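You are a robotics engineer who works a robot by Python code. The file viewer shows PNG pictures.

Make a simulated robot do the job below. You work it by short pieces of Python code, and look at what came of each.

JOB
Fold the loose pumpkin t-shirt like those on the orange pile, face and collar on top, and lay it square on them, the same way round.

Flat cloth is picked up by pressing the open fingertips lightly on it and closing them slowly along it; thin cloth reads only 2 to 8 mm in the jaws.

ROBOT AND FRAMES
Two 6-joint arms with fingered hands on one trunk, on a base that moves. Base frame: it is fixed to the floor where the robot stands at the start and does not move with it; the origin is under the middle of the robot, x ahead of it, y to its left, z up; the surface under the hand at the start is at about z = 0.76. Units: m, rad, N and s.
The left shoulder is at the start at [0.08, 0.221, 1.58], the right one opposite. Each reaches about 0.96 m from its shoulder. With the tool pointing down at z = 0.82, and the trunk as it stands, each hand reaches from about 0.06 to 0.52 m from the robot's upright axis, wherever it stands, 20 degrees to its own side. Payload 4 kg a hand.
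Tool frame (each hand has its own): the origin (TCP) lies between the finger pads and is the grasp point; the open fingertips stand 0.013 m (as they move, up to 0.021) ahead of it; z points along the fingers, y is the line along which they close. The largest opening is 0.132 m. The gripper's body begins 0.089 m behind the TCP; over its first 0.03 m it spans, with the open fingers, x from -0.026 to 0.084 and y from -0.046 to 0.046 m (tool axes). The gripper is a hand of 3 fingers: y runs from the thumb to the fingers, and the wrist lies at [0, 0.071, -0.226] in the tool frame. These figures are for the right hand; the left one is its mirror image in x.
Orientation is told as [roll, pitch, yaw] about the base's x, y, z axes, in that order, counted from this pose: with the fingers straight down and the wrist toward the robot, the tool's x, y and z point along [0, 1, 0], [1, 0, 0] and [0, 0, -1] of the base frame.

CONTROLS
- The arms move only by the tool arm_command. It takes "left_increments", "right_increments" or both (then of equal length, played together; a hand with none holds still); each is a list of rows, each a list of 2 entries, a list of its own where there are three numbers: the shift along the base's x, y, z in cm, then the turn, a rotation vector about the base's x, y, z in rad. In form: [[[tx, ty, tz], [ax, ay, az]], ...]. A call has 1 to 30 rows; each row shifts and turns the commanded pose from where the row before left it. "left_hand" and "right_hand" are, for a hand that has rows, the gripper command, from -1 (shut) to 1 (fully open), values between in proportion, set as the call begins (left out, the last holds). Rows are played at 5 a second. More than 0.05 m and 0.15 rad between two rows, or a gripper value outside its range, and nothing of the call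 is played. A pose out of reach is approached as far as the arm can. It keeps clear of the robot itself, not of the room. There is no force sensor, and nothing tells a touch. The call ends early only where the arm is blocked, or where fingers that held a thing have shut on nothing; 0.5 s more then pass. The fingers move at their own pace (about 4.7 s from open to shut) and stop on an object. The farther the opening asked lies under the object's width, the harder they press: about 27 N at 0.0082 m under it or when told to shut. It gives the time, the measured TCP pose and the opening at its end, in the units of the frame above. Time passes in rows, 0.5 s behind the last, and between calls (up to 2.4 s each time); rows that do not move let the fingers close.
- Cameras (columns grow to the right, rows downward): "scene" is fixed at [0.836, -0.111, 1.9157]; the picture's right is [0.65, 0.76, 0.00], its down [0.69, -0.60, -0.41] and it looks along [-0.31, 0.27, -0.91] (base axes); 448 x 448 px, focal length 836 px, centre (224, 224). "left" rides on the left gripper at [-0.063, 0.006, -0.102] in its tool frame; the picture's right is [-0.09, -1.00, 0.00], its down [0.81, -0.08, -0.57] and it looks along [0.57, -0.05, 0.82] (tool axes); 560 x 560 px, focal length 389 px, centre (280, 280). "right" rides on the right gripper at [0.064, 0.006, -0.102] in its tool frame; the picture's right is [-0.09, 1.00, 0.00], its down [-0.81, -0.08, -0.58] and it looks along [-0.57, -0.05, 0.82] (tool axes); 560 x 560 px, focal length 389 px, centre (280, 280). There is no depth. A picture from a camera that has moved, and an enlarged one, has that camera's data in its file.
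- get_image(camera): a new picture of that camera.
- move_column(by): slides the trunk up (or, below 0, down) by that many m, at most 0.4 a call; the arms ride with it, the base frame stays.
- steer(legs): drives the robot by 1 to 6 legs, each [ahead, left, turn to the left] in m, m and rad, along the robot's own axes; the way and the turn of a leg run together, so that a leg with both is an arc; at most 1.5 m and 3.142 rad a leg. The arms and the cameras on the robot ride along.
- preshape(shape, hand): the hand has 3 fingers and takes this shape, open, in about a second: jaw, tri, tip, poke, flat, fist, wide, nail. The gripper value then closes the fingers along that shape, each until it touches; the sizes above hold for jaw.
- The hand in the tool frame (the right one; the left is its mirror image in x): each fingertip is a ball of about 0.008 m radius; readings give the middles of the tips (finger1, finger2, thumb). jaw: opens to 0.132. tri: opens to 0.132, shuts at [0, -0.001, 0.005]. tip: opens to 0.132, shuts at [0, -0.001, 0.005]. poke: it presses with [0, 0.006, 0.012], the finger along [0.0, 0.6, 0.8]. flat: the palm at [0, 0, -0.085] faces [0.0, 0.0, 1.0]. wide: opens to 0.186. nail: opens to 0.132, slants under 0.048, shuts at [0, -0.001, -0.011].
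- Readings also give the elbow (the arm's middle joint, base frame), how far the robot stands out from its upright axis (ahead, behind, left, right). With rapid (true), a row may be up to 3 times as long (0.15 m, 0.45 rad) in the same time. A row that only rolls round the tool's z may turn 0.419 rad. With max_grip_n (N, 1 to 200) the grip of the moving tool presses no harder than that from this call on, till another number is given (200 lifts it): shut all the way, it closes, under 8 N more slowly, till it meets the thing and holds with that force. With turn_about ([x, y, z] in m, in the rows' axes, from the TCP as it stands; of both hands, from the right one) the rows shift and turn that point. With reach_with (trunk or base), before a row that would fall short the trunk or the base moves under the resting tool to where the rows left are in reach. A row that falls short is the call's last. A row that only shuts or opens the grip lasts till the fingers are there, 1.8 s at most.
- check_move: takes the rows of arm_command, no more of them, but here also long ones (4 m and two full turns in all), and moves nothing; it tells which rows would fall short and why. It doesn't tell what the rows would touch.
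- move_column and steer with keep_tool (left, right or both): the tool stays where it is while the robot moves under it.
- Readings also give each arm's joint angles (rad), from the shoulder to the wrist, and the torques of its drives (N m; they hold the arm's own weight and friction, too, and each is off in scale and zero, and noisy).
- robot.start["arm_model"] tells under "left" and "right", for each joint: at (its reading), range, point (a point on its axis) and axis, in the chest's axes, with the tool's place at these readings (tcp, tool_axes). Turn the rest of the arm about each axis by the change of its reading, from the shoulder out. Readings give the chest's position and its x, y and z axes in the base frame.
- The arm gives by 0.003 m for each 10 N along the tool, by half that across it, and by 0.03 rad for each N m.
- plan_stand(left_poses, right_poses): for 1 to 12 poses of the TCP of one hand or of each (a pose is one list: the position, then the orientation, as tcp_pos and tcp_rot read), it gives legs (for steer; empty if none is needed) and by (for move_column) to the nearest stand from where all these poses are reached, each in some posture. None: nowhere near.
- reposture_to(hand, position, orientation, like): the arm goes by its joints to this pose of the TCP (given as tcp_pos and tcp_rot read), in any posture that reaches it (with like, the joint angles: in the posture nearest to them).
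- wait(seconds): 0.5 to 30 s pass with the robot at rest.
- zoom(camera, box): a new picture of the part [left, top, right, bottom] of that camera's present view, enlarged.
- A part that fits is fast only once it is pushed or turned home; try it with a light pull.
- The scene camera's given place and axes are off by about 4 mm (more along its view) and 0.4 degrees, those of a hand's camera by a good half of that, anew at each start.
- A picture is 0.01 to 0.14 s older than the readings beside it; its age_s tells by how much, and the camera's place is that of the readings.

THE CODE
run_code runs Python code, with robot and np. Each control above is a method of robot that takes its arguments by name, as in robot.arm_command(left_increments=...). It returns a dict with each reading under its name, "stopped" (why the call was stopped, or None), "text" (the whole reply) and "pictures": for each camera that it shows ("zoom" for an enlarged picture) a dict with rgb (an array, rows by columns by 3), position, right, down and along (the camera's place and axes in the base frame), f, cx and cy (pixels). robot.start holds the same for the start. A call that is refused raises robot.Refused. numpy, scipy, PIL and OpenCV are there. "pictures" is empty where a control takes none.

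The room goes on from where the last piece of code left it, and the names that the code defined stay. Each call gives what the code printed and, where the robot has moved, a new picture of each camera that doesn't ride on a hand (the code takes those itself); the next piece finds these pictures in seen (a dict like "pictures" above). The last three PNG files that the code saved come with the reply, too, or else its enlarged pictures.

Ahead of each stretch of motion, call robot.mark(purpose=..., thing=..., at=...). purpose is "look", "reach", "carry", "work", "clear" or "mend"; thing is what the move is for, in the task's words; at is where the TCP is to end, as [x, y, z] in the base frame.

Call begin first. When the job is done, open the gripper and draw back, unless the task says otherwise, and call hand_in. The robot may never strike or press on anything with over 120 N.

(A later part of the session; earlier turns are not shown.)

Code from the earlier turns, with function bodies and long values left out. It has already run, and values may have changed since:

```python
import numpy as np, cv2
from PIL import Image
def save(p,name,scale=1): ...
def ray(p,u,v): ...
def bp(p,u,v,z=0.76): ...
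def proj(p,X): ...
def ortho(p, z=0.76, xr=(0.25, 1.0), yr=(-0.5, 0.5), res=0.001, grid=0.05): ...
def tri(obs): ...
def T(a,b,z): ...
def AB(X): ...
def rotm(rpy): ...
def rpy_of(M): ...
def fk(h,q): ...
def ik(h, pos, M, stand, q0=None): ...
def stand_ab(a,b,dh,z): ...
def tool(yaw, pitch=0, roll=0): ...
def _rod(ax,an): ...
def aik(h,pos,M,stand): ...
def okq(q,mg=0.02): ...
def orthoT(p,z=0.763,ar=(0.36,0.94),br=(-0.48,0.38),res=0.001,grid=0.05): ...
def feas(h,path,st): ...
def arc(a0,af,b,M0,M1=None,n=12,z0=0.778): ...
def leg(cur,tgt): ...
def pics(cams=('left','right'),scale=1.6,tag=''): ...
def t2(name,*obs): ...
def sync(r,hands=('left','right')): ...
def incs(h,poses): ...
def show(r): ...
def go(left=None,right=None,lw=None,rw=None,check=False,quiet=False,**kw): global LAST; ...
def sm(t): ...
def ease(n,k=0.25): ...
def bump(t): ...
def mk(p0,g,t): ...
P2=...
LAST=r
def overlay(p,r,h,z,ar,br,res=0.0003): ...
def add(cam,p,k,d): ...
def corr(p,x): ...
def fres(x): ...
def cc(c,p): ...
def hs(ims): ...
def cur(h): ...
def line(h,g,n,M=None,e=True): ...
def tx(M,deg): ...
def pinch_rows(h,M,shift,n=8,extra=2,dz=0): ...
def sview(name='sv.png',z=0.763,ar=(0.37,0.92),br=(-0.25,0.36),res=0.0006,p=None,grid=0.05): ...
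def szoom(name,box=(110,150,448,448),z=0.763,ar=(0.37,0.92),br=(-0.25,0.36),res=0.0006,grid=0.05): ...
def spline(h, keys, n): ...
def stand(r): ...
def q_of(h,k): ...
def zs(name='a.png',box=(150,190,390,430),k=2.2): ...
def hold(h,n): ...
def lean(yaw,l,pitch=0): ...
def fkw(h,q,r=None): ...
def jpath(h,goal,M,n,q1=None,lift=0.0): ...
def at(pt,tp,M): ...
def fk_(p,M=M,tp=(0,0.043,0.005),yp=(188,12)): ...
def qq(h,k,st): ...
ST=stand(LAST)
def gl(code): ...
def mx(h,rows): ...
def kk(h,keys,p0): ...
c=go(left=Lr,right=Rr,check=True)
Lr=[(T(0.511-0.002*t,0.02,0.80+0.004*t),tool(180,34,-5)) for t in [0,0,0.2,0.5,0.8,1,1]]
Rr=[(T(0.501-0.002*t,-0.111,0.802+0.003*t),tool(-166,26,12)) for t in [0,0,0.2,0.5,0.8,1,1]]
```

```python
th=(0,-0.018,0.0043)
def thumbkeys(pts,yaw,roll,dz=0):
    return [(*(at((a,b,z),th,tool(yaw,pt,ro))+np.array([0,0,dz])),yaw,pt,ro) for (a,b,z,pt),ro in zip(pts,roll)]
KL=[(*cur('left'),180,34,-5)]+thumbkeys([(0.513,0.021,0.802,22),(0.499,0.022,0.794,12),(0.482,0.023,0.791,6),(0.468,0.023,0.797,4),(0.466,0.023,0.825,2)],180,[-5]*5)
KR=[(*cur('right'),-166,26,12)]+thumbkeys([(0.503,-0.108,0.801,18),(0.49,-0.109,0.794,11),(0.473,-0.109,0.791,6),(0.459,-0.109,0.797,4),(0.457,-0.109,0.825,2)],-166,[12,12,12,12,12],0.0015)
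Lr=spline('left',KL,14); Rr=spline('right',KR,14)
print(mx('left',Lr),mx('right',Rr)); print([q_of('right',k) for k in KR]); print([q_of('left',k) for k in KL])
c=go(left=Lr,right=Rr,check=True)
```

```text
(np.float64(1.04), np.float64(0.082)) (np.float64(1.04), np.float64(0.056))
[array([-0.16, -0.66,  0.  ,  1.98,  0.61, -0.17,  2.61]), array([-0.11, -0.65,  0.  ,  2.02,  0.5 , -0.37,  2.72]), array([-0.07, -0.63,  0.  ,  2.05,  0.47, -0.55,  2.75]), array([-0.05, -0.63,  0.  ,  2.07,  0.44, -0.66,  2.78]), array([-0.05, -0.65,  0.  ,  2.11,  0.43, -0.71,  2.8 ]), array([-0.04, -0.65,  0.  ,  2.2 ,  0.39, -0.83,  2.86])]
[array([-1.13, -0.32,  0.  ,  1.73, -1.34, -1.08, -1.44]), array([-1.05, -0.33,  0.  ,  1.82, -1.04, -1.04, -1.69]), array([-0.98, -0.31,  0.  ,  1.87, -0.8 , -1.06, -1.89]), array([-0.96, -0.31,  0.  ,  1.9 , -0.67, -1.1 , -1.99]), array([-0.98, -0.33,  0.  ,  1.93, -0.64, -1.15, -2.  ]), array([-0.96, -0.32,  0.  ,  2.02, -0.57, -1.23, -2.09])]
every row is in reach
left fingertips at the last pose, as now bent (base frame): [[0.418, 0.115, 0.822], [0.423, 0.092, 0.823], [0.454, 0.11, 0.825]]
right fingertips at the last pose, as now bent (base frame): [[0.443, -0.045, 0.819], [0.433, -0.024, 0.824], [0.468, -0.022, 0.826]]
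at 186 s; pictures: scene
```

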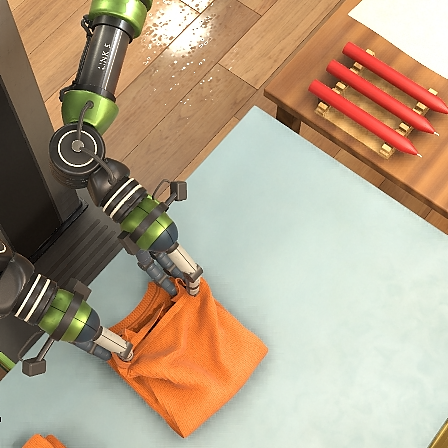

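```python
r=go(left=Lr,right=Rr)
P=pics(('left','right'))
sview(br=(-0.25,0.15),ar=(0.37,0.75),res=0.0005)
```

```text
t 189.0 stopped None
left abz [0.4487 0.0238 0.8278] err mm [ 0.9  0.5 -0.9] rot err [ 0.003 -0.     0.001] w 0.0172
    tips tool [[-0.0122, 0.0181, 0.0056], [0.0118, 0.0154, 0.0062], [0.0002, -0.0184, 0.0043]] tips abz [[0.4308, 0.0354, 0.8206], [0.4336, 0.0115, 0.8221], [0.4673, 0.0233, 0.8242]]
    q [-0.958, -0.311, 0.0, 2.016, -0.574, -1.232, -2.091] tau [-1.43, 4.55, -0.39, 7.12, -0.46, 0.31, 0.18]
right abz [ 0.4393 -0.1133  0.8278] err mm [-0.1  0.7 -1.4] rot err [ 0.002 -0.002  0.003] w 0.0161
    tips tool [[0.0113, 0.0158, 0.0048], [-0.0122, 0.0163, 0.0045], [0.0003, -0.0173, 0.0044]] tips abz [[0.4269, -0.1267, 0.8195], [0.4207, -0.1046, 0.8244], [0.4563, -0.1087, 0.8249]]
    q [-0.035, -0.646, 0.0, 2.194, 0.4, -0.827, 2.845] tau [1.14, -3.52, -0.54, 8.3, 0.43, 0.51, 0.27]
at 189 s; pictures: scene, left.png, right.png, sv.png
```

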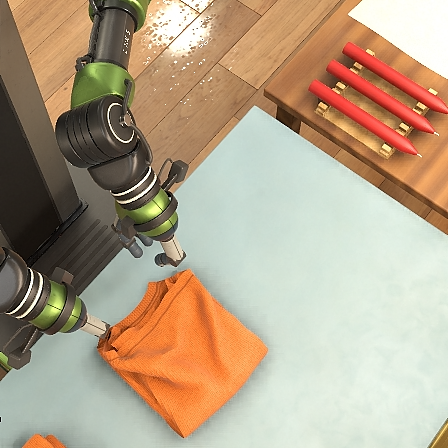

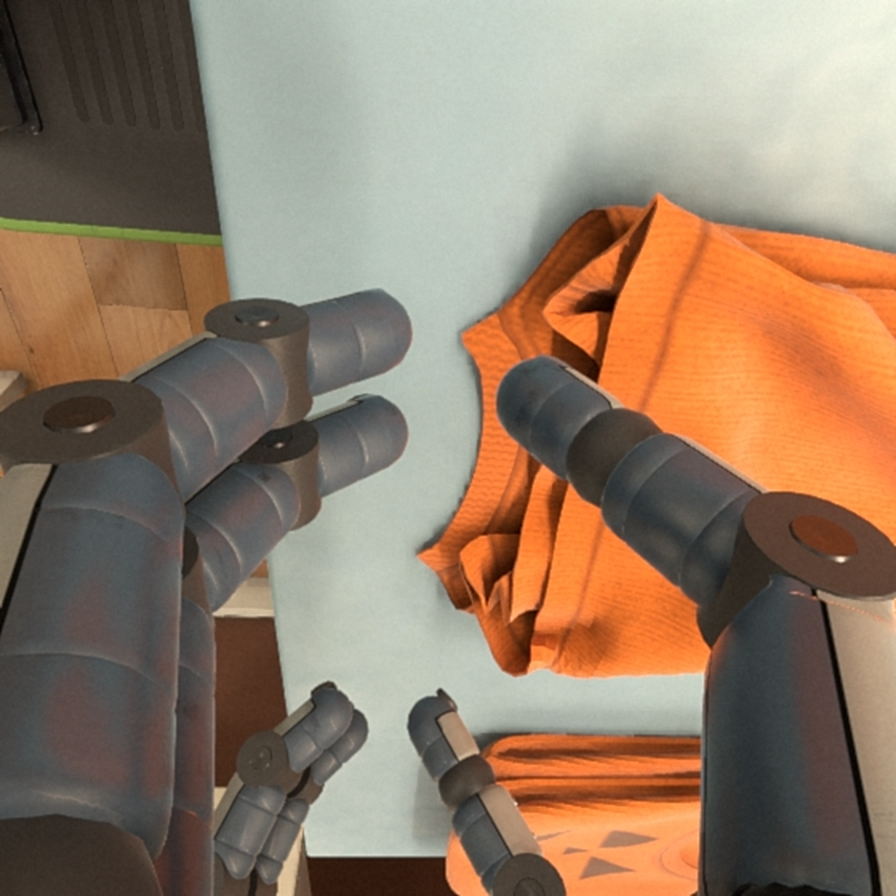

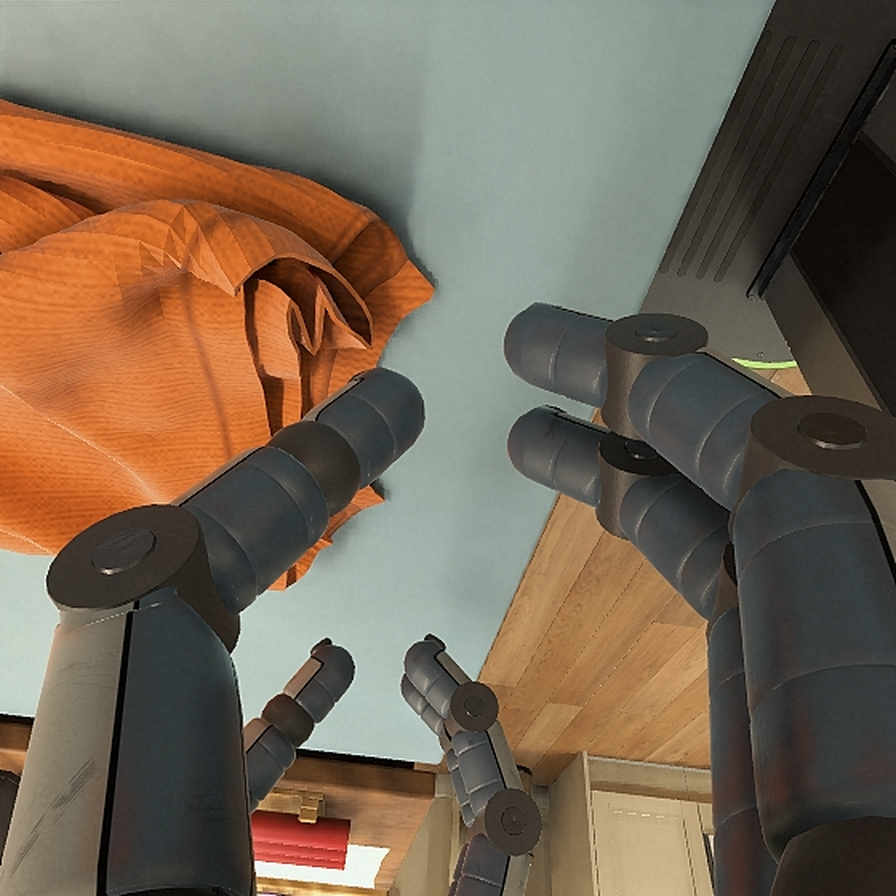

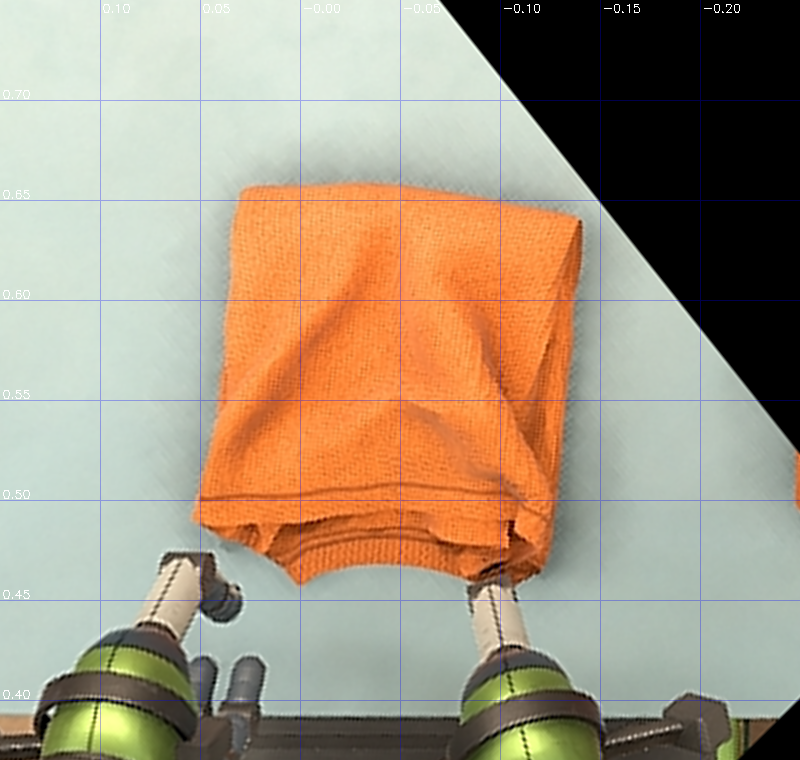

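```python
Z=zs('a.png',(85,250,285,448),1.8)
PM=P
zl=robot.zoom(camera='left',box=[240,100,560,440])['pictures']['zoom']; save(zl,'lz.png',1.6)
zr=robot.zoom(camera='right',box=[0,40,300,380])['pictures']['zoom']; save(zr,'rz.png',1.6)
```

```text
at 189 s; pictures: a.png, lz.png, rz.png
```

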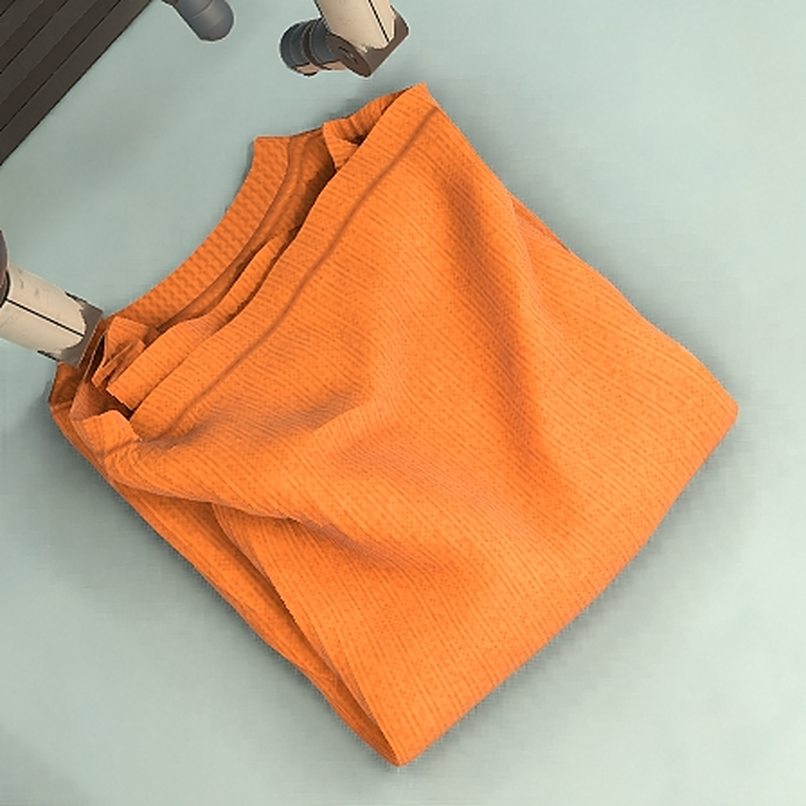

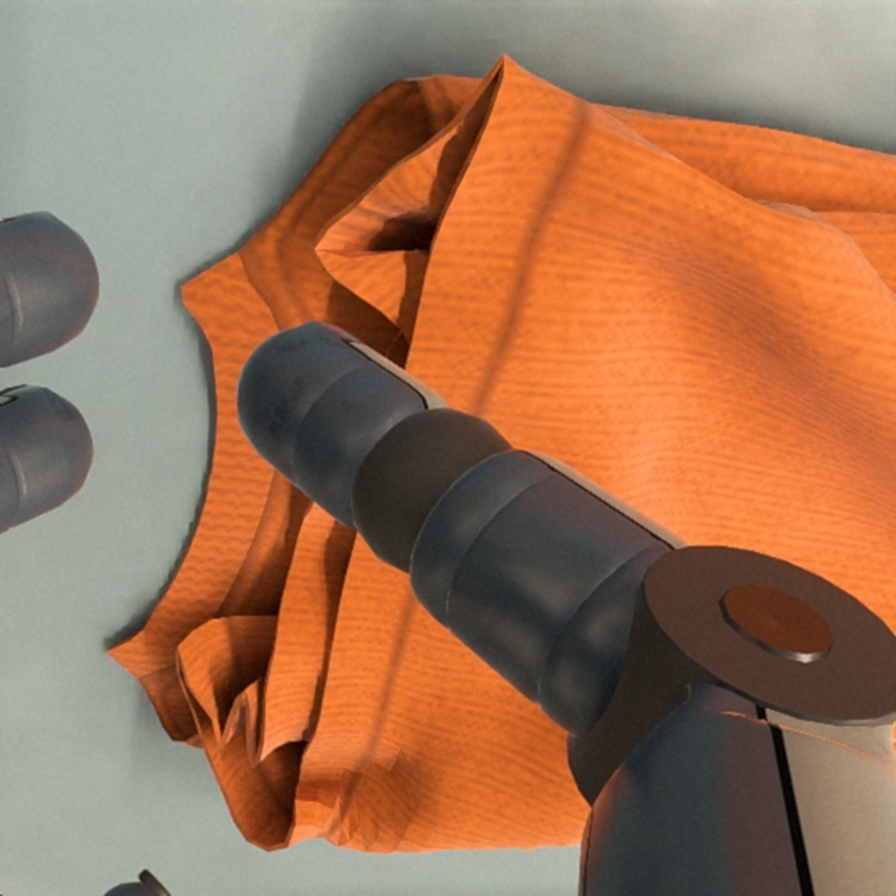

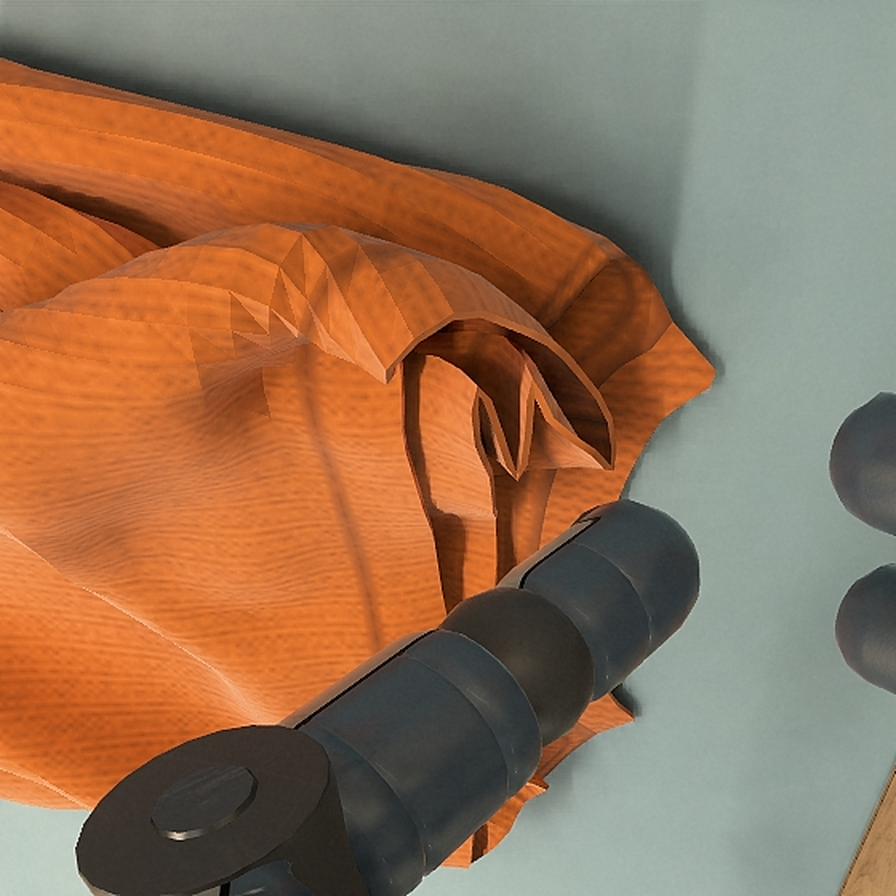

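```python
Lc=cc('left',PM['left'])
im=orthoT(Lc,0.0,(-0.3,0.6),(-1.3,0.2),0.0015,0.1); Image.fromarray(im).save('o.png')
zl=robot.zoom(camera='left',box=[0,280,280,560])['pictures']['zoom']; save(zl,'lz.png',1.6)
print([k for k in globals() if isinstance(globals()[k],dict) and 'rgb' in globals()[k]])
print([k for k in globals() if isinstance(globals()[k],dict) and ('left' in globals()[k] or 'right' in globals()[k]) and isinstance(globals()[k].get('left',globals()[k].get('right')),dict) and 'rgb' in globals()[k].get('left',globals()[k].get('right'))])
print(LAST['stands out'])
```

```text
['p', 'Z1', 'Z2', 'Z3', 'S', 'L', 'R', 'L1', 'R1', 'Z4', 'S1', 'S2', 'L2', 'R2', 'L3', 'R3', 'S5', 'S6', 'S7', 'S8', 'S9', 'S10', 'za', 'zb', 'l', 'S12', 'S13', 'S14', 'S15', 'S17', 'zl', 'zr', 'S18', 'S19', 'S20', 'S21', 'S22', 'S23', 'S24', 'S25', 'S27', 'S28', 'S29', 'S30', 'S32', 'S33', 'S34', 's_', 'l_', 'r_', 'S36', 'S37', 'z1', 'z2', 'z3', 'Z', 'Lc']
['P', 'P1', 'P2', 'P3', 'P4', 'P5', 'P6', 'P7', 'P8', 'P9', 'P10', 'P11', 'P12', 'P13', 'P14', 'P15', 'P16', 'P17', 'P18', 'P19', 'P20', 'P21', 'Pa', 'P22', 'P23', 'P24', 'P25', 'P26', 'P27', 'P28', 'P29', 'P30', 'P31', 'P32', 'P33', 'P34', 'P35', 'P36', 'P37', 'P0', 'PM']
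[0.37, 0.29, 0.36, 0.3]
at 189 s; pictures: o.png, lz.png
```

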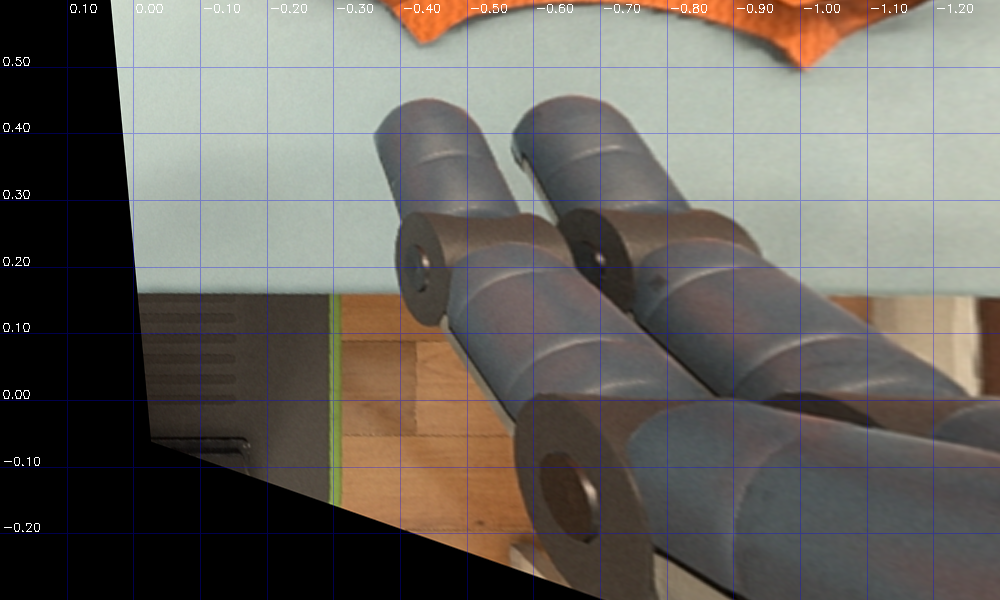

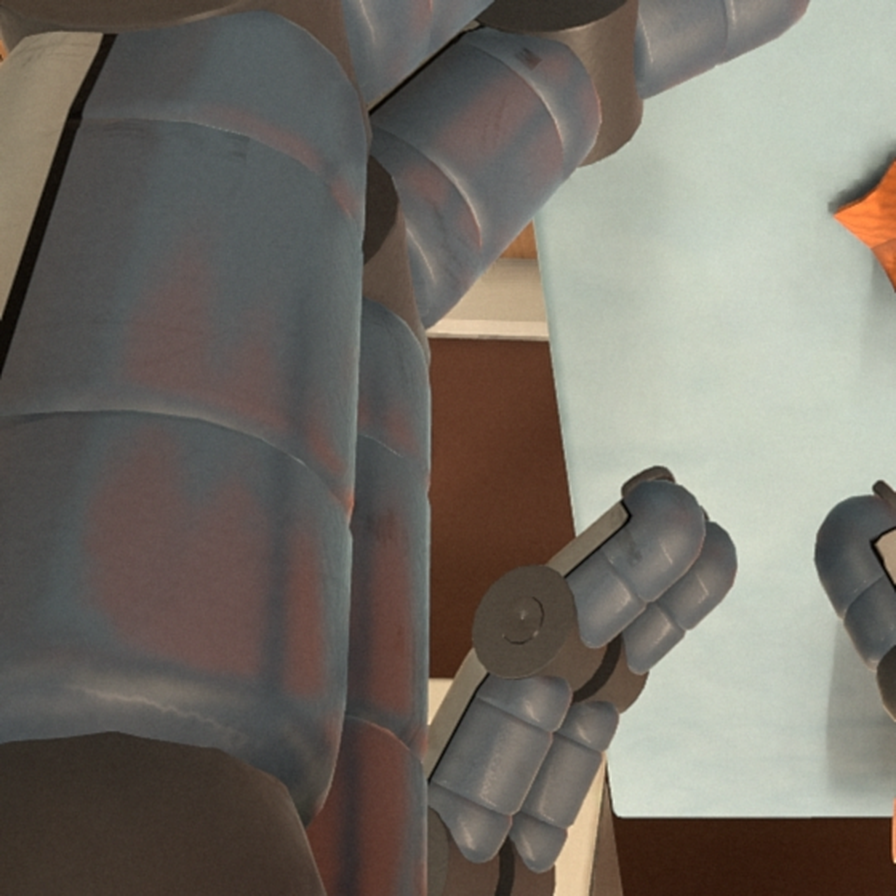

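```python
allp=[]
for k,v in list(globals().items()):
    if isinstance(v,dict):
        if 'rgb' in v and 'position' in v: allp.append((k,v))
        else:
            for h in ('left','right'):
                if isinstance(v.get(h),dict) and 'rgb' in v[h]: allp.append((k+h,v[h]))
for h,v in robot.start['pictures'].items(): allp.append(('start'+h,v))
pts=np.array([T(a,b,z) for a in (-0.3,-0.1,0.1) for b in (-0.55,-0.7,-0.85) for z in (0.2,0.5,0.8)])
sc=[]
for k,v in allp:
    uv,w=proj(v,pts); n_=v['rgb'].shape[0]
    ok=(w>0.05)&(uv>0).all(-1)&(uv<n_).all(-1); sc.append((ok.sum(),k,v))
sc.sort(key=lambda x:-x[0]); print([(s,k,np.round(AB(np.array(v['position'])),2).tolist()) for s,k,v in sc[:14]])
ims=[cv2.resize(np.asarray(v['rgb']).astype(np.uint8),(500,500)) for s,k,v in sc[:9]]
Image.fromarray(np.vstack([np.hstack(ims[i*3:i*3+3]) for i in range(3)])).save('o.png')
```

```text
[(np.int64(19), 'P2left', [0.5, 0.2, 1.08]), (np.int64(19), 'L2', [0.5, 0.2, 1.08]), (np.int64(19), 'startright', [0.56, -0.1, 1.06]), (np.int64(18), 'P6left', [0.64, 0.18, 0.96]), (np.int64(18), 'P14left', [0.69, 0.24, 0.88]), (np.int64(18), 'P15left', [0.67, 0.24, 0.88]), (np.int64(17), 'P3left', [0.5, 0.2, 0.91]), (np.int64(17), 'L3', [0.5, 0.2, 0.91]), (np.int64(16), 'P10left', [0.46, 0.23, 0.91]), (np.int64(16), 'P13left', [0.63, 0.24, 0.94]), (np.int64(15), 'P16left', [0.6, 0.23, 0.93]), (np.int64(15), 'P17left', [0.66, 0.24, 0.89]), (np.int64(14), 'P4left', [0.5, 0.2, 0.88]), (np.int64(14), 'P5left', [0.51, 0.19, 0.88])]
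at 189 s; pictures: o.png
```

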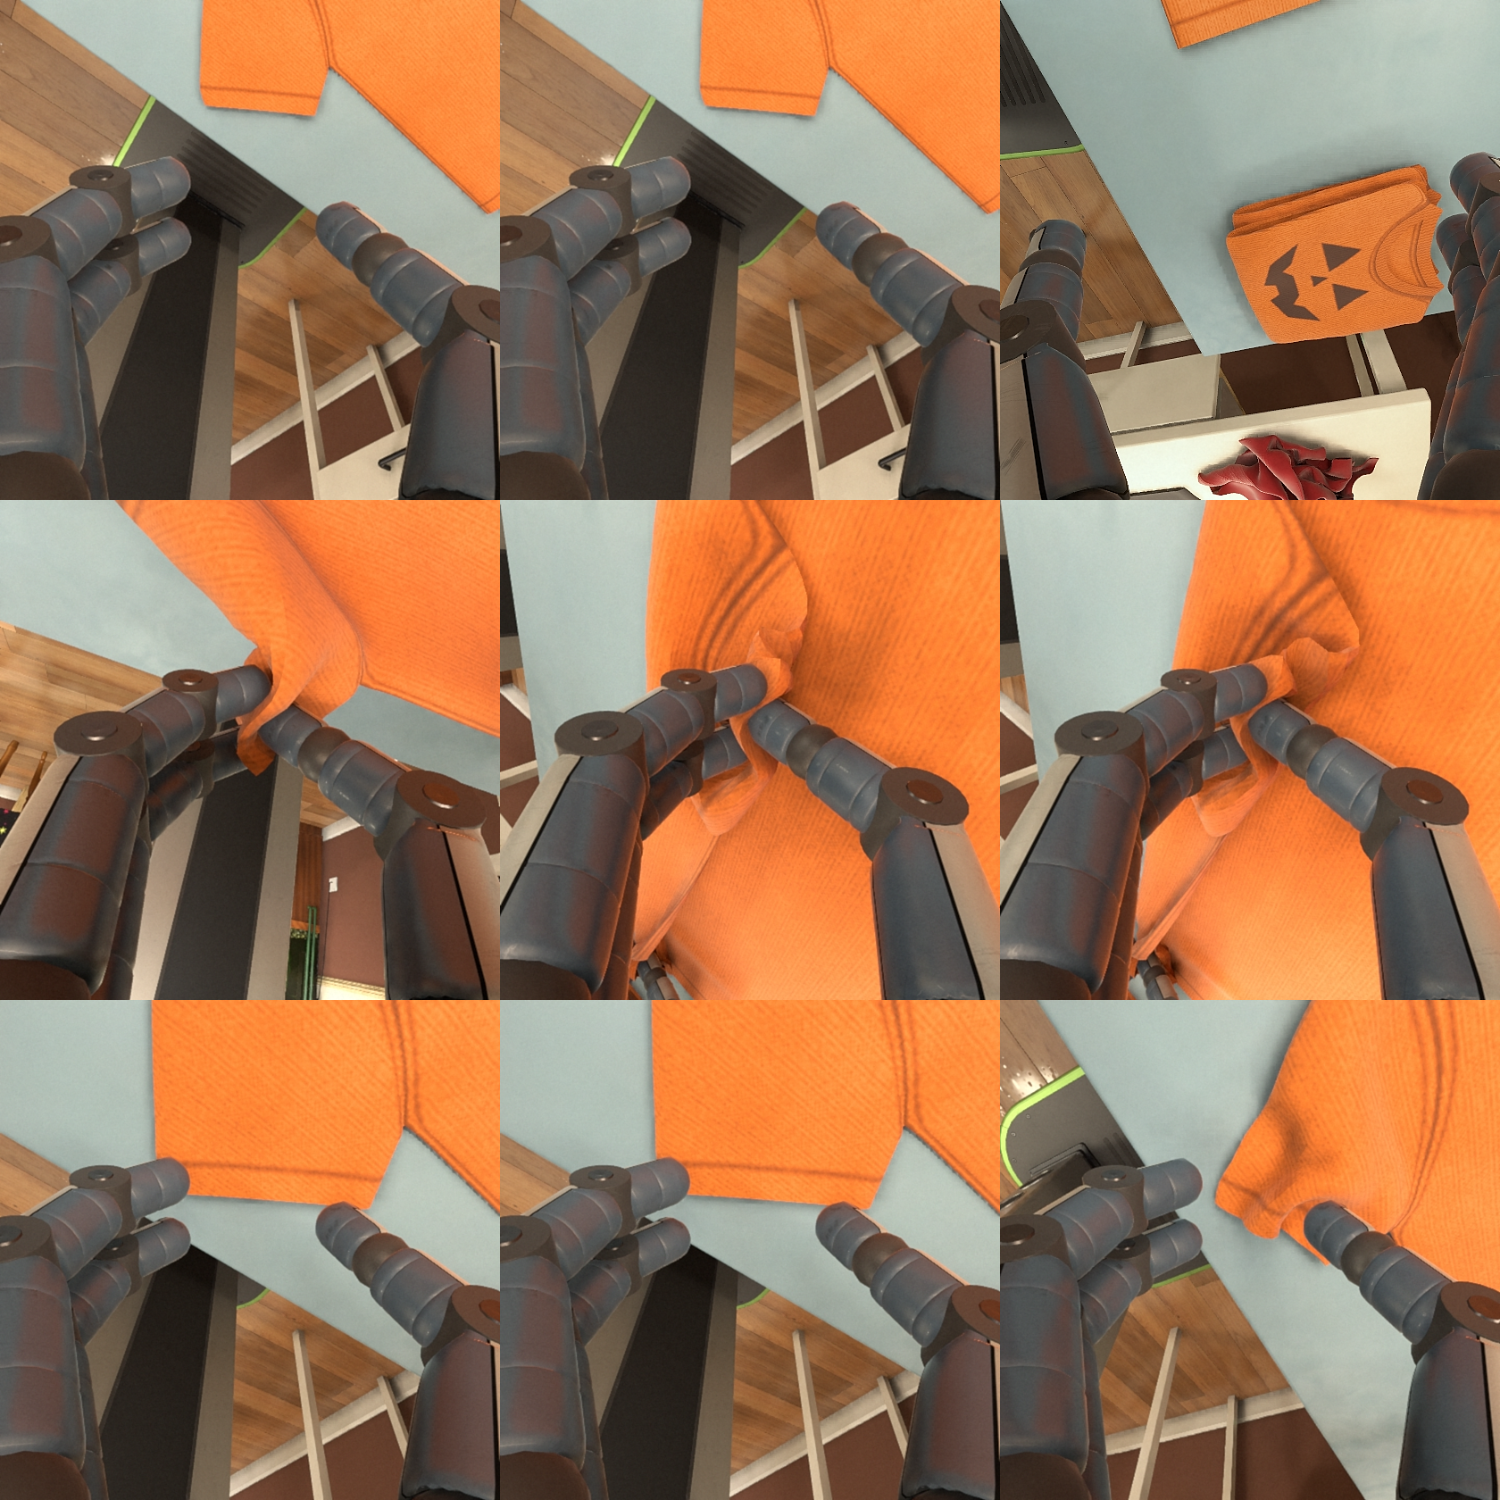

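```python
sr=cc('right',robot.start['pictures']['right'])
for z in (0.72,0.76,0.80): print(z,[np.round(AB(bp(sr,u*1.12,v*1.12,z)),3).tolist() for u,v in [(110,435),(428,390)]])
l2=cc('left',P2['left']); print('foot',AB(bp(l2,293*1.12,300*1.12,0)))
def qq(h,k,st):
    r=aik(h,T(*k[:3]),tool(*k[3:]),st); return None if r is None else np.round(r[0][0],2)
print('pick')
for k in [(0.645,0.005,0.78,178,-11,-4),(0.60,0.008,0.9,178,0,-4),(0.53,0.01,1.0,178,0,-5)]: print(qq('left',k,ST))
for yw in (-166,-162):
  for k in [(0.635,-0.115,0.78,yw,-11,8),(0.59,-0.112,0.9,yw,0,10),(0.52,-0.11,1.0,yw,0,12),(0.6,-0.11,1.0,yw,0,12)]: print(yw,qq('right',k,ST))
for a0,b0,z0 in [(0.14,-0.24,1.41),(0.07,-0.24,1.41),(0.07,-0.22,1.41)]:
    st=stand_ab(a0,b0,0,z0); print(a0,b0,z0)
    for a,z,pt in [(0.68,1.01,5),(0.67,0.95,10),(0.59,0.885,25),(0.505,0.825,38)]:
        print('  ',qq('left',(a,-0.273,z,183,pt,-5),st),qq('right',(a,-0.393,z,-162,pt,10),st))
```

```text
0.72 [[0.11, -0.671, 0.72], [0.697, -0.686, 0.72]]
0.76 [[0.162, -0.604, 0.76], [0.681, -0.617, 0.76]]
0.8 [[0.215, -0.536, 0.8], [0.665, -0.548, 0.8]]
foot [-0.2186 -0.5635  0.    ]
pick
[-0.53  0.23  0.    1.33 -0.2  -1.09 -2.58]
[-0.64  0.04  0.    1.89 -0.34 -1.32 -2.53]
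[-0.75  0.01  0.    2.25 -0.39 -1.65 -2.54]
-166 [-0.05  0.03  0.    1.57  0.29 -1.1   2.93]
-166 [-0.05 -0.18  0.    2.11  0.28 -1.22  3.01]
-166 [-0.04 -0.26  0.    2.49  0.29 -1.5   3.1 ]
-166 [-0.03 -0.05  0.    2.28  0.3  -1.52  3.1 ]
-162 [-0.04  0.03  0.    1.56  0.34 -1.11  2.84]
-162 [-0.03 -0.18  0.    2.1   0.33 -1.23  2.92]
-162 [-0.02 -0.26  0.    2.48  0.35 -1.51  3.03]
-162 [-0.02 -0.04  0.    2.28  0.35 -1.52  3.03]
0.14 -0.24 1.41
   [-0.57  0.28  0.    1.91 -0.37 -1.48 -2.59] [-0.02  0.11  0.    2.11  0.31 -1.44  3.  ]
   [-0.61  0.15  0.    1.87 -0.45 -1.27 -2.47] [-0.03 -0.04  0.    2.07  0.32 -1.17  2.92]
   [-0.85 -0.16  0.    1.91 -0.91 -1.03 -1.99] [-0.07 -0.45  0.    2.13  0.4  -0.56  2.74]
   [-1.21 -0.3   0.    1.74 -1.39 -1.21 -1.39] [-0.23 -0.71  0.    1.95  3.09 -0.13  0.03]
0.07 -0.24 1.41
   [-0.5   0.42  0.    1.69 -0.32 -1.39 -2.62] [-0.02  0.28  0.    1.89  0.32 -1.38  2.98]
   [-0.53  0.3   0.    1.67 -0.4  -1.19 -2.52] [-0.02  0.14  0.    1.86  0.33 -1.14  2.91]
   [-0.71 -0.03  0.    1.78 -0.83 -0.93 -2.1 ] [-0.06 -0.26  0.    1.98  0.4  -0.61  2.75]
   [-0.99 -0.21  0.    1.67 -1.39 -0.99 -1.45] [-0.14 -0.54  0.    1.88  1.88 -0.11  1.22]
0.07 -0.22 1.41
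   [-0.53  0.44  0.    1.65 -0.35 -1.39 -2.59] [ 0.03  0.28  0.    1.89  0.35 -1.39  2.94]
   [-0.56  0.32  0.    1.63 -0.43 -1.19 -2.48] [ 0.02  0.14  0.    1.86  0.37 -1.15  2.86]
   [-0.75  0.01  0.    1.74 -0.85 -0.95 -2.06] [ 0.02 -0.26  0.    1.99  0.49 -0.64  2.65]
   [-1.02 -0.17  0.    1.63 -1.39 -1.03 -1.45] [-0.02 -0.54  0.    1.88  1.71 -0.22  1.36]
at 189 s; pictures: none, as the robot has not moved
```

```python
robot.mark(purpose='reach',thing='fold of the folded pumpkin t-shirt',at=T(0.649,0.007,0.778).tolist())
Lr=spline('left',[(*cur('left'),180,2,-5),(0.50,0.02,0.85,179,-1,-5),(0.61,0.011,0.845,177,-8,-4),(0.649,0.007,0.812,176,-11,-4)],13)
Rr=spline('right',[(*cur('right'),-166,2,12),(0.49,-0.112,0.852,-165,-1,11),(0.60,-0.11,0.847,-163,-9,8),(0.639,-0.108,0.814,-162,-13,6)],13)
print(mx('left',Lr),mx('right',Rr))
c=go(left=Lr,right=Rr,check=True)
if 'every row' in c['text']:
    r=go(left=Lr,right=Rr,lw=0.028,rw=0.028)
    P=pics(('left','right'))
    oL=overlay(cc('left',P['left']),LAST,'left',0.772,(0.57,0.70),(-0.18,0.06)); oR=overlay(cc('right',P['right']),LAST,'right',0.772,(0.57,0.70),(-0.18,0.06))
    Image.fromarray(np.vstack([oL,oR])).save('o.png')
```

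```text
(np.float64(3.6), np.float64(0.042)) (np.float64(3.6), np.float64(0.049))
every row is in reach
left fingertips at the last pose, as now bent (base frame): [[0.618, 0.138, 0.809], [0.622, 0.114, 0.81], [0.654, 0.13, 0.804]]
right fingertips at the last pose, as now bent (base frame): [[0.638, -0.004, 0.809], [0.627, 0.016, 0.813], [0.661, 0.022, 0.806]]
t 192.6 stopped None
left abz [0.6499 0.0072 0.8114] err mm [ 0.9  0.2 -0.6] rot err [0.004 0.001 0.005] w 0.0281
    tips tool [[-0.0124, 0.021, 0.0056], [0.0118, 0.0226, 0.0051], [0.0006, -0.0228, 0.0038]] tips abz [[0.6291, 0.0208, 0.8088], [0.6261, -0.0031, 0.8115], [0.6715, 0.0046, 0.8035]]
    q [-0.52, 0.23, 0.0, 1.429, -0.168, -1.169, -2.639] tau [-2.73, 16.64, -1.03, 6.9, -0.22, 0.36, 0.23]
right abz [ 0.6388 -0.1076  0.8129] err mm [-0.2  0.4 -1.1] rot err [-0.002  0.001 -0.003] w 0.0276
    tips tool [[0.0121, 0.0223, 0.006], [-0.012, 0.0229, 0.0048], [-0.0001, -0.0229, 0.0044]] tips abz [[0.6204, -0.1257, 0.8091], [0.6129, -0.1034, 0.8144], [0.659, -0.0996, 0.8045]]
    q [-0.07, 0.065, 0.0, 1.637, 0.276, -1.237, 2.92] tau [1.31, 11.79, -0.3, 8.42, 0.41, 0.32, 0.2]
at 193 s; pictures: scene, left.png, right.png, o.png
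```

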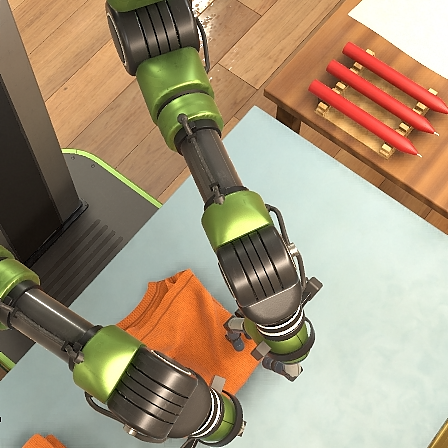

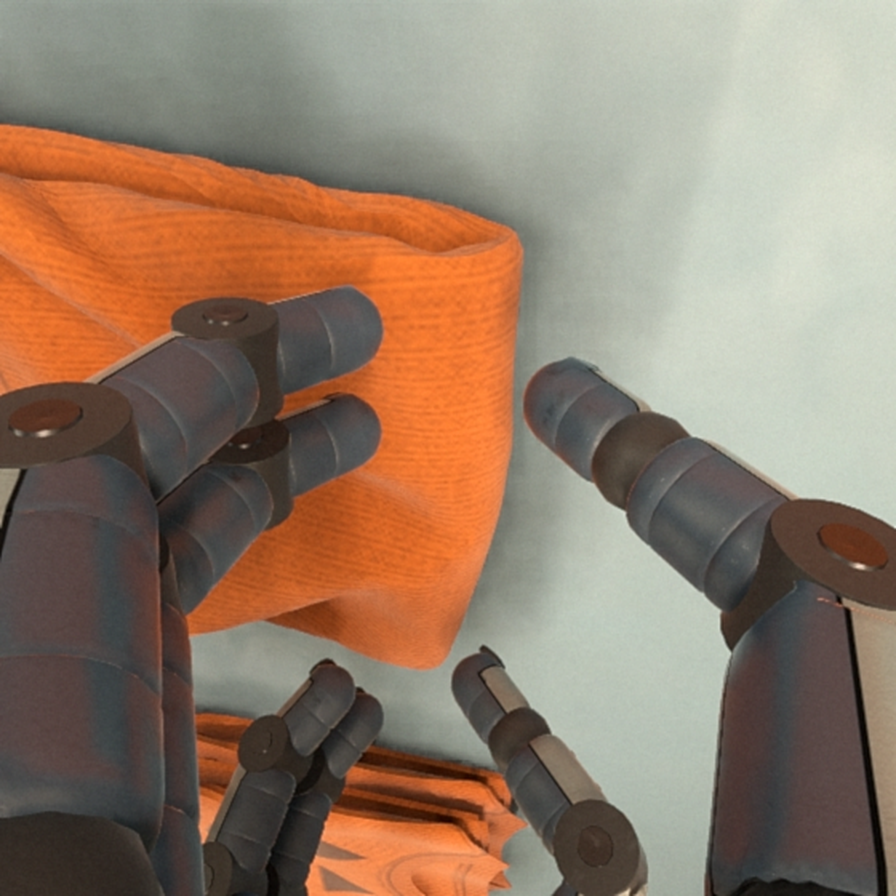

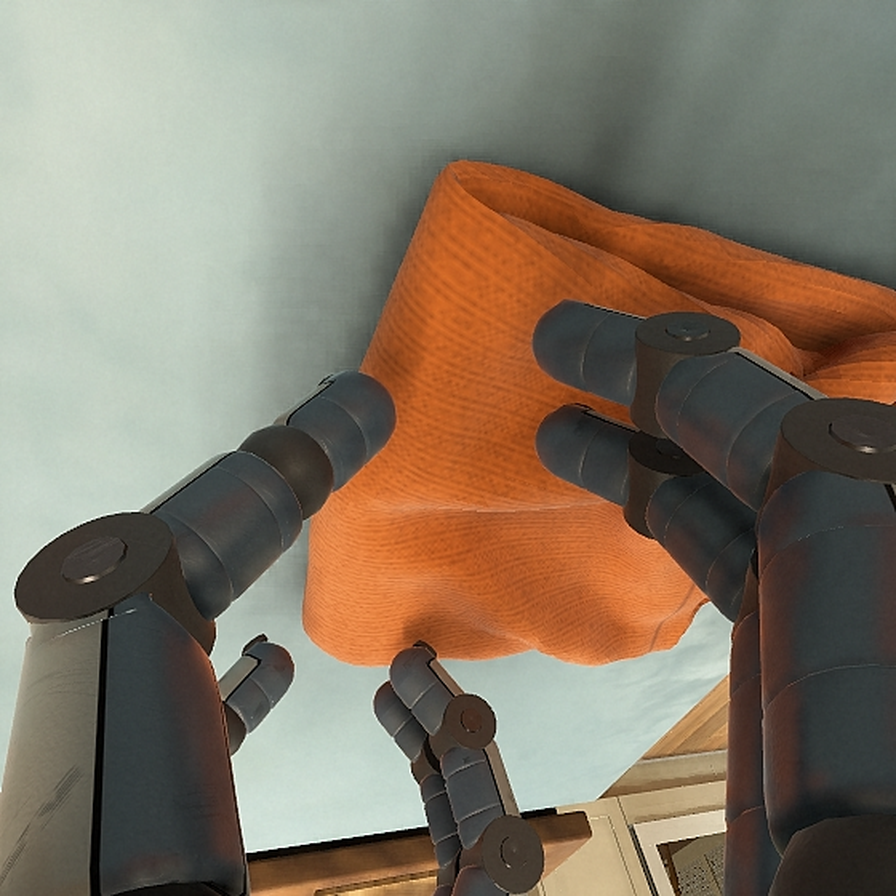

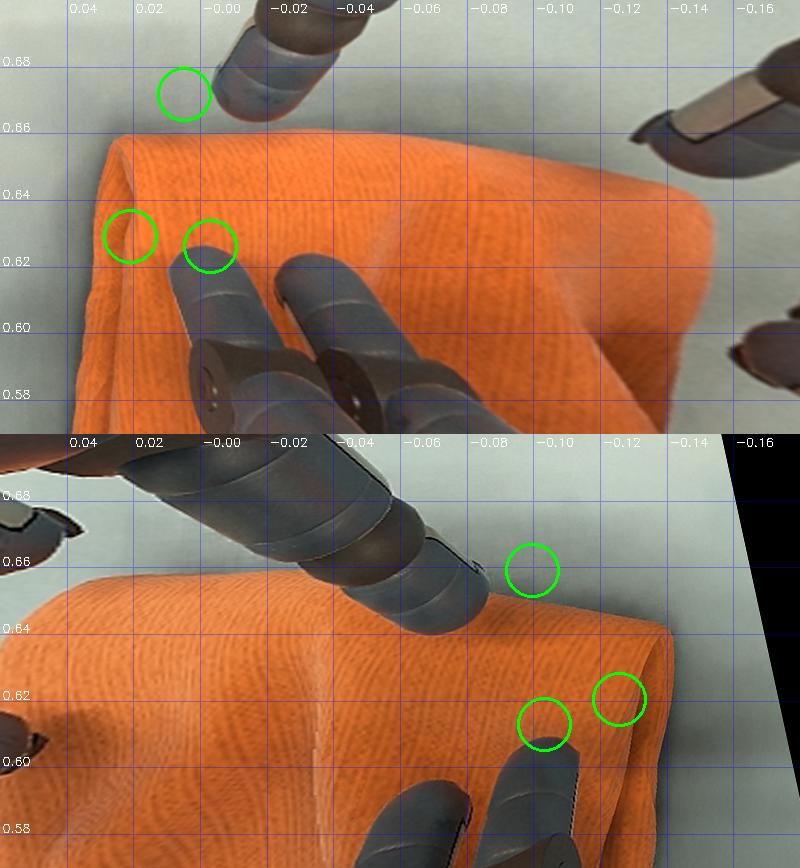

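```python
ML=tool(176,-13,-4); MR=tool(-162,-14,3.5)
Lr=line('left',(0.652,0.005,0.7778),6,ML); Rr=line('right',(0.644,-0.109,0.7792),6,MR)
c=go(left=Lr,right=Rr,check=True)
if 'every row' in c['text']:
    r=go(left=Lr,right=Rr)
    P=pics(('left','right'))
```

```text
every row is in reach
left fingertips at the last pose, as now bent (base frame): [[0.616, 0.136, 0.777], [0.619, 0.112, 0.779], [0.662, 0.129, 0.769]]
right fingertips at the last pose, as now bent (base frame): [[0.638, -0.008, 0.776], [0.627, 0.013, 0.779], [0.671, 0.025, 0.769]]
t 194.2 stopped None
left abz [0.6526 0.0053 0.7798] err mm [0.6 0.3 2. ] rot err [0.004 0.004 0.006] w 0.0283
    tips tool [[-0.0124, 0.021, 0.0056], [0.0118, 0.0226, 0.0051], [0.0006, -0.0228, 0.0038]] tips abz [[0.6317, 0.0189, 0.778], [0.6288, -0.005, 0.7809], [0.6739, 0.0026, 0.7711]]
    q [-0.511, 0.271, 0.0, 1.285, -0.15, -1.096, -2.635] tau [-1.28, 16.68, -0.35, 5.56, -0.34, 0.39, 0.22]
right abz [ 0.6439 -0.1075  0.7799] err mm [-0.1  1.5  0.7] rot err [ 0.002 -0.001 -0.005] w 0.0278
    tips tool [[0.0121, 0.0223, 0.006], [-0.012, 0.0229, 0.0048], [-0.0005, -0.0213, 0.0032]] tips abz [[0.6254, -0.1257, 0.7771], [0.618, -0.1031, 0.7817], [0.6626, -0.1, 0.7724]]
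    q [-0.091, 0.093, 0.0, 1.511, 0.236, -1.155, 2.918] tau [0.96, 12.3, 0.07, 7.05, -0.05, 0.47, 0.15]
at 194 s; pictures: scene, left.png, right.png
```

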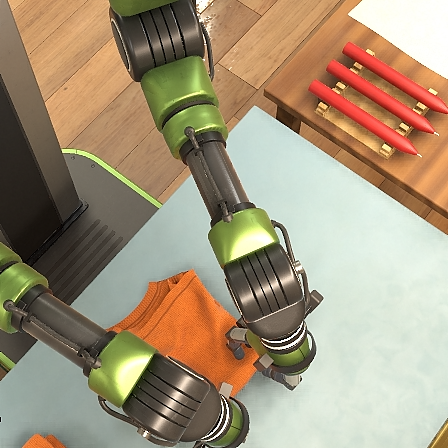

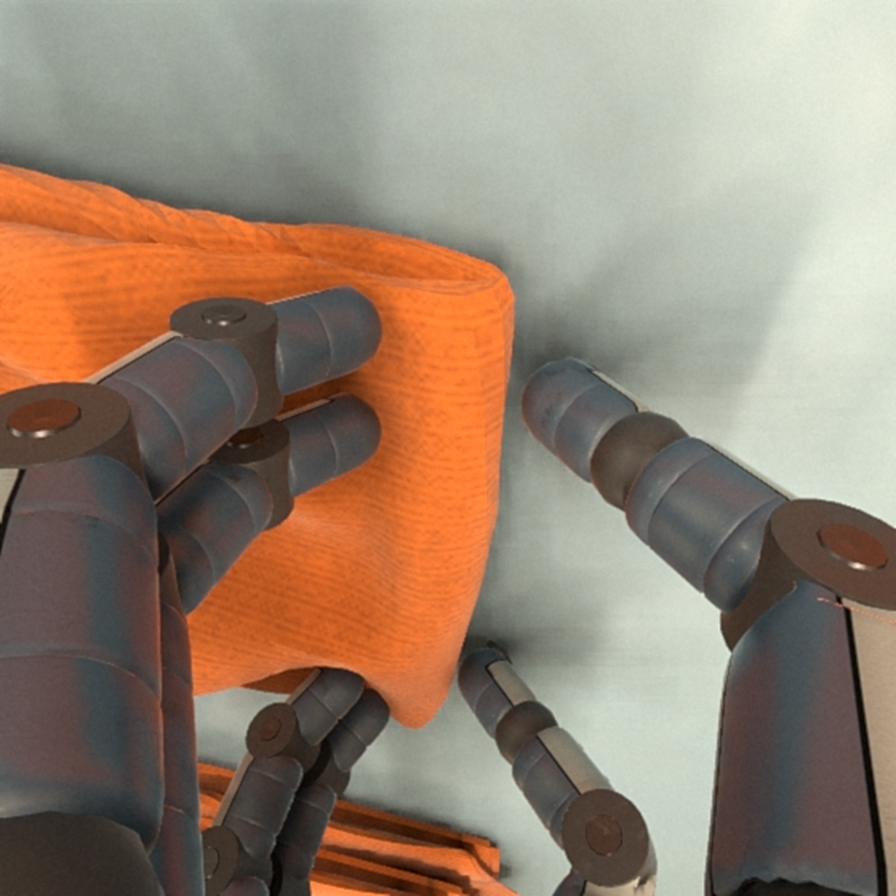

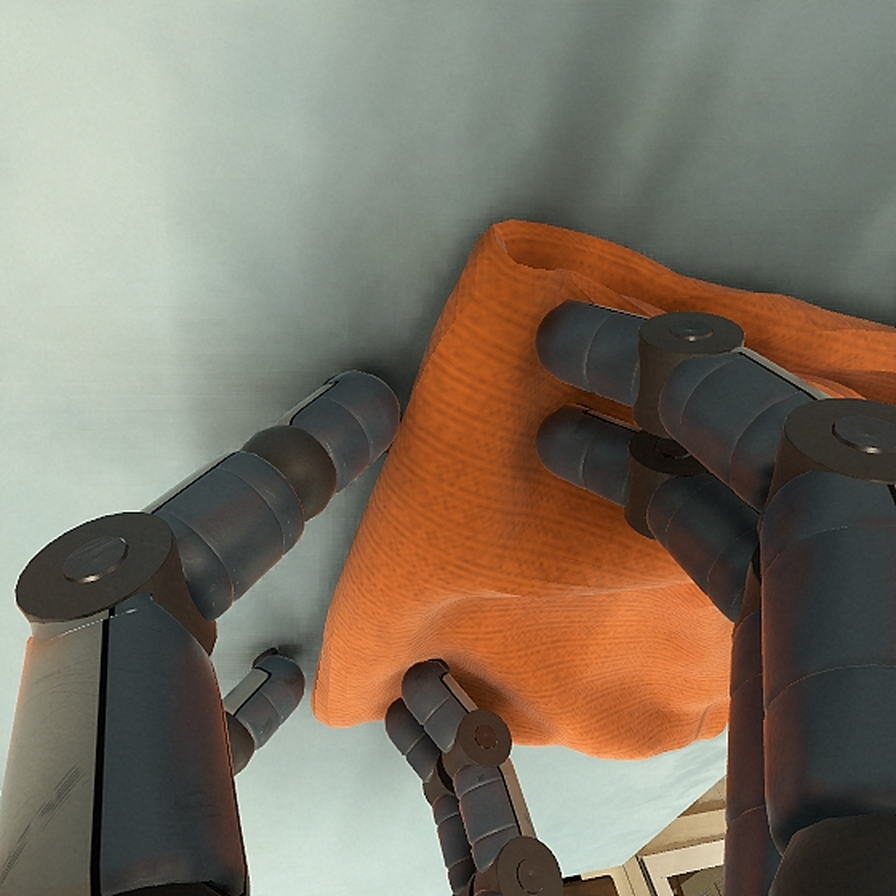

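```python
r=go(left=pinch_rows('left',ML,-0.012,5,3,0.0),right=pinch_rows('right',MR,-0.012,5,3,0.0),lw=0,rw=0)
P=pics(('left','right'))
```

```text
t 196.3 stopped None
left abz [0.6412 0.0061 0.7803] err mm [1.1 0.1 2.5] rot err [0.002 0.002 0.008] w 0.001
    tips tool [[-0.0128, 0.007, 0.0044], [0.0124, 0.0057, 0.0057], [0.0002, -0.0086, 0.0031]] tips abz [[0.6342, 0.0191, 0.7765], [0.6336, -0.0062, 0.7771], [0.6488, 0.005, 0.7754]]
    q [-0.522, 0.239, 0.0, 1.328, -0.154, -1.108, -2.627] tau [-1.3, 13.14, -0.96, 4.65, -0.62, 0.15, 0.2]
right abz [ 0.6327 -0.1122  0.7802] err mm [0.  0.8 1. ] rot err [ 0.002  0.001 -0.005] w 0.0013
    tips tool [[0.0121, 0.0077, 0.0053], [-0.0114, 0.0067, 0.007], [0.0006, -0.0102, 0.0033]] tips abz [[0.6279, -0.1257, 0.7751], [0.6214, -0.1031, 0.7764], [0.6415, -0.1093, 0.7748]]
    q [-0.082, 0.065, 0.0, 1.546, 0.239, -1.166, 2.909] tau [0.81, 9.49, -0.72, 6.28, -0.18, 0.43, -0.01]
at 198 s; pictures: scene, left.png, right.png
```

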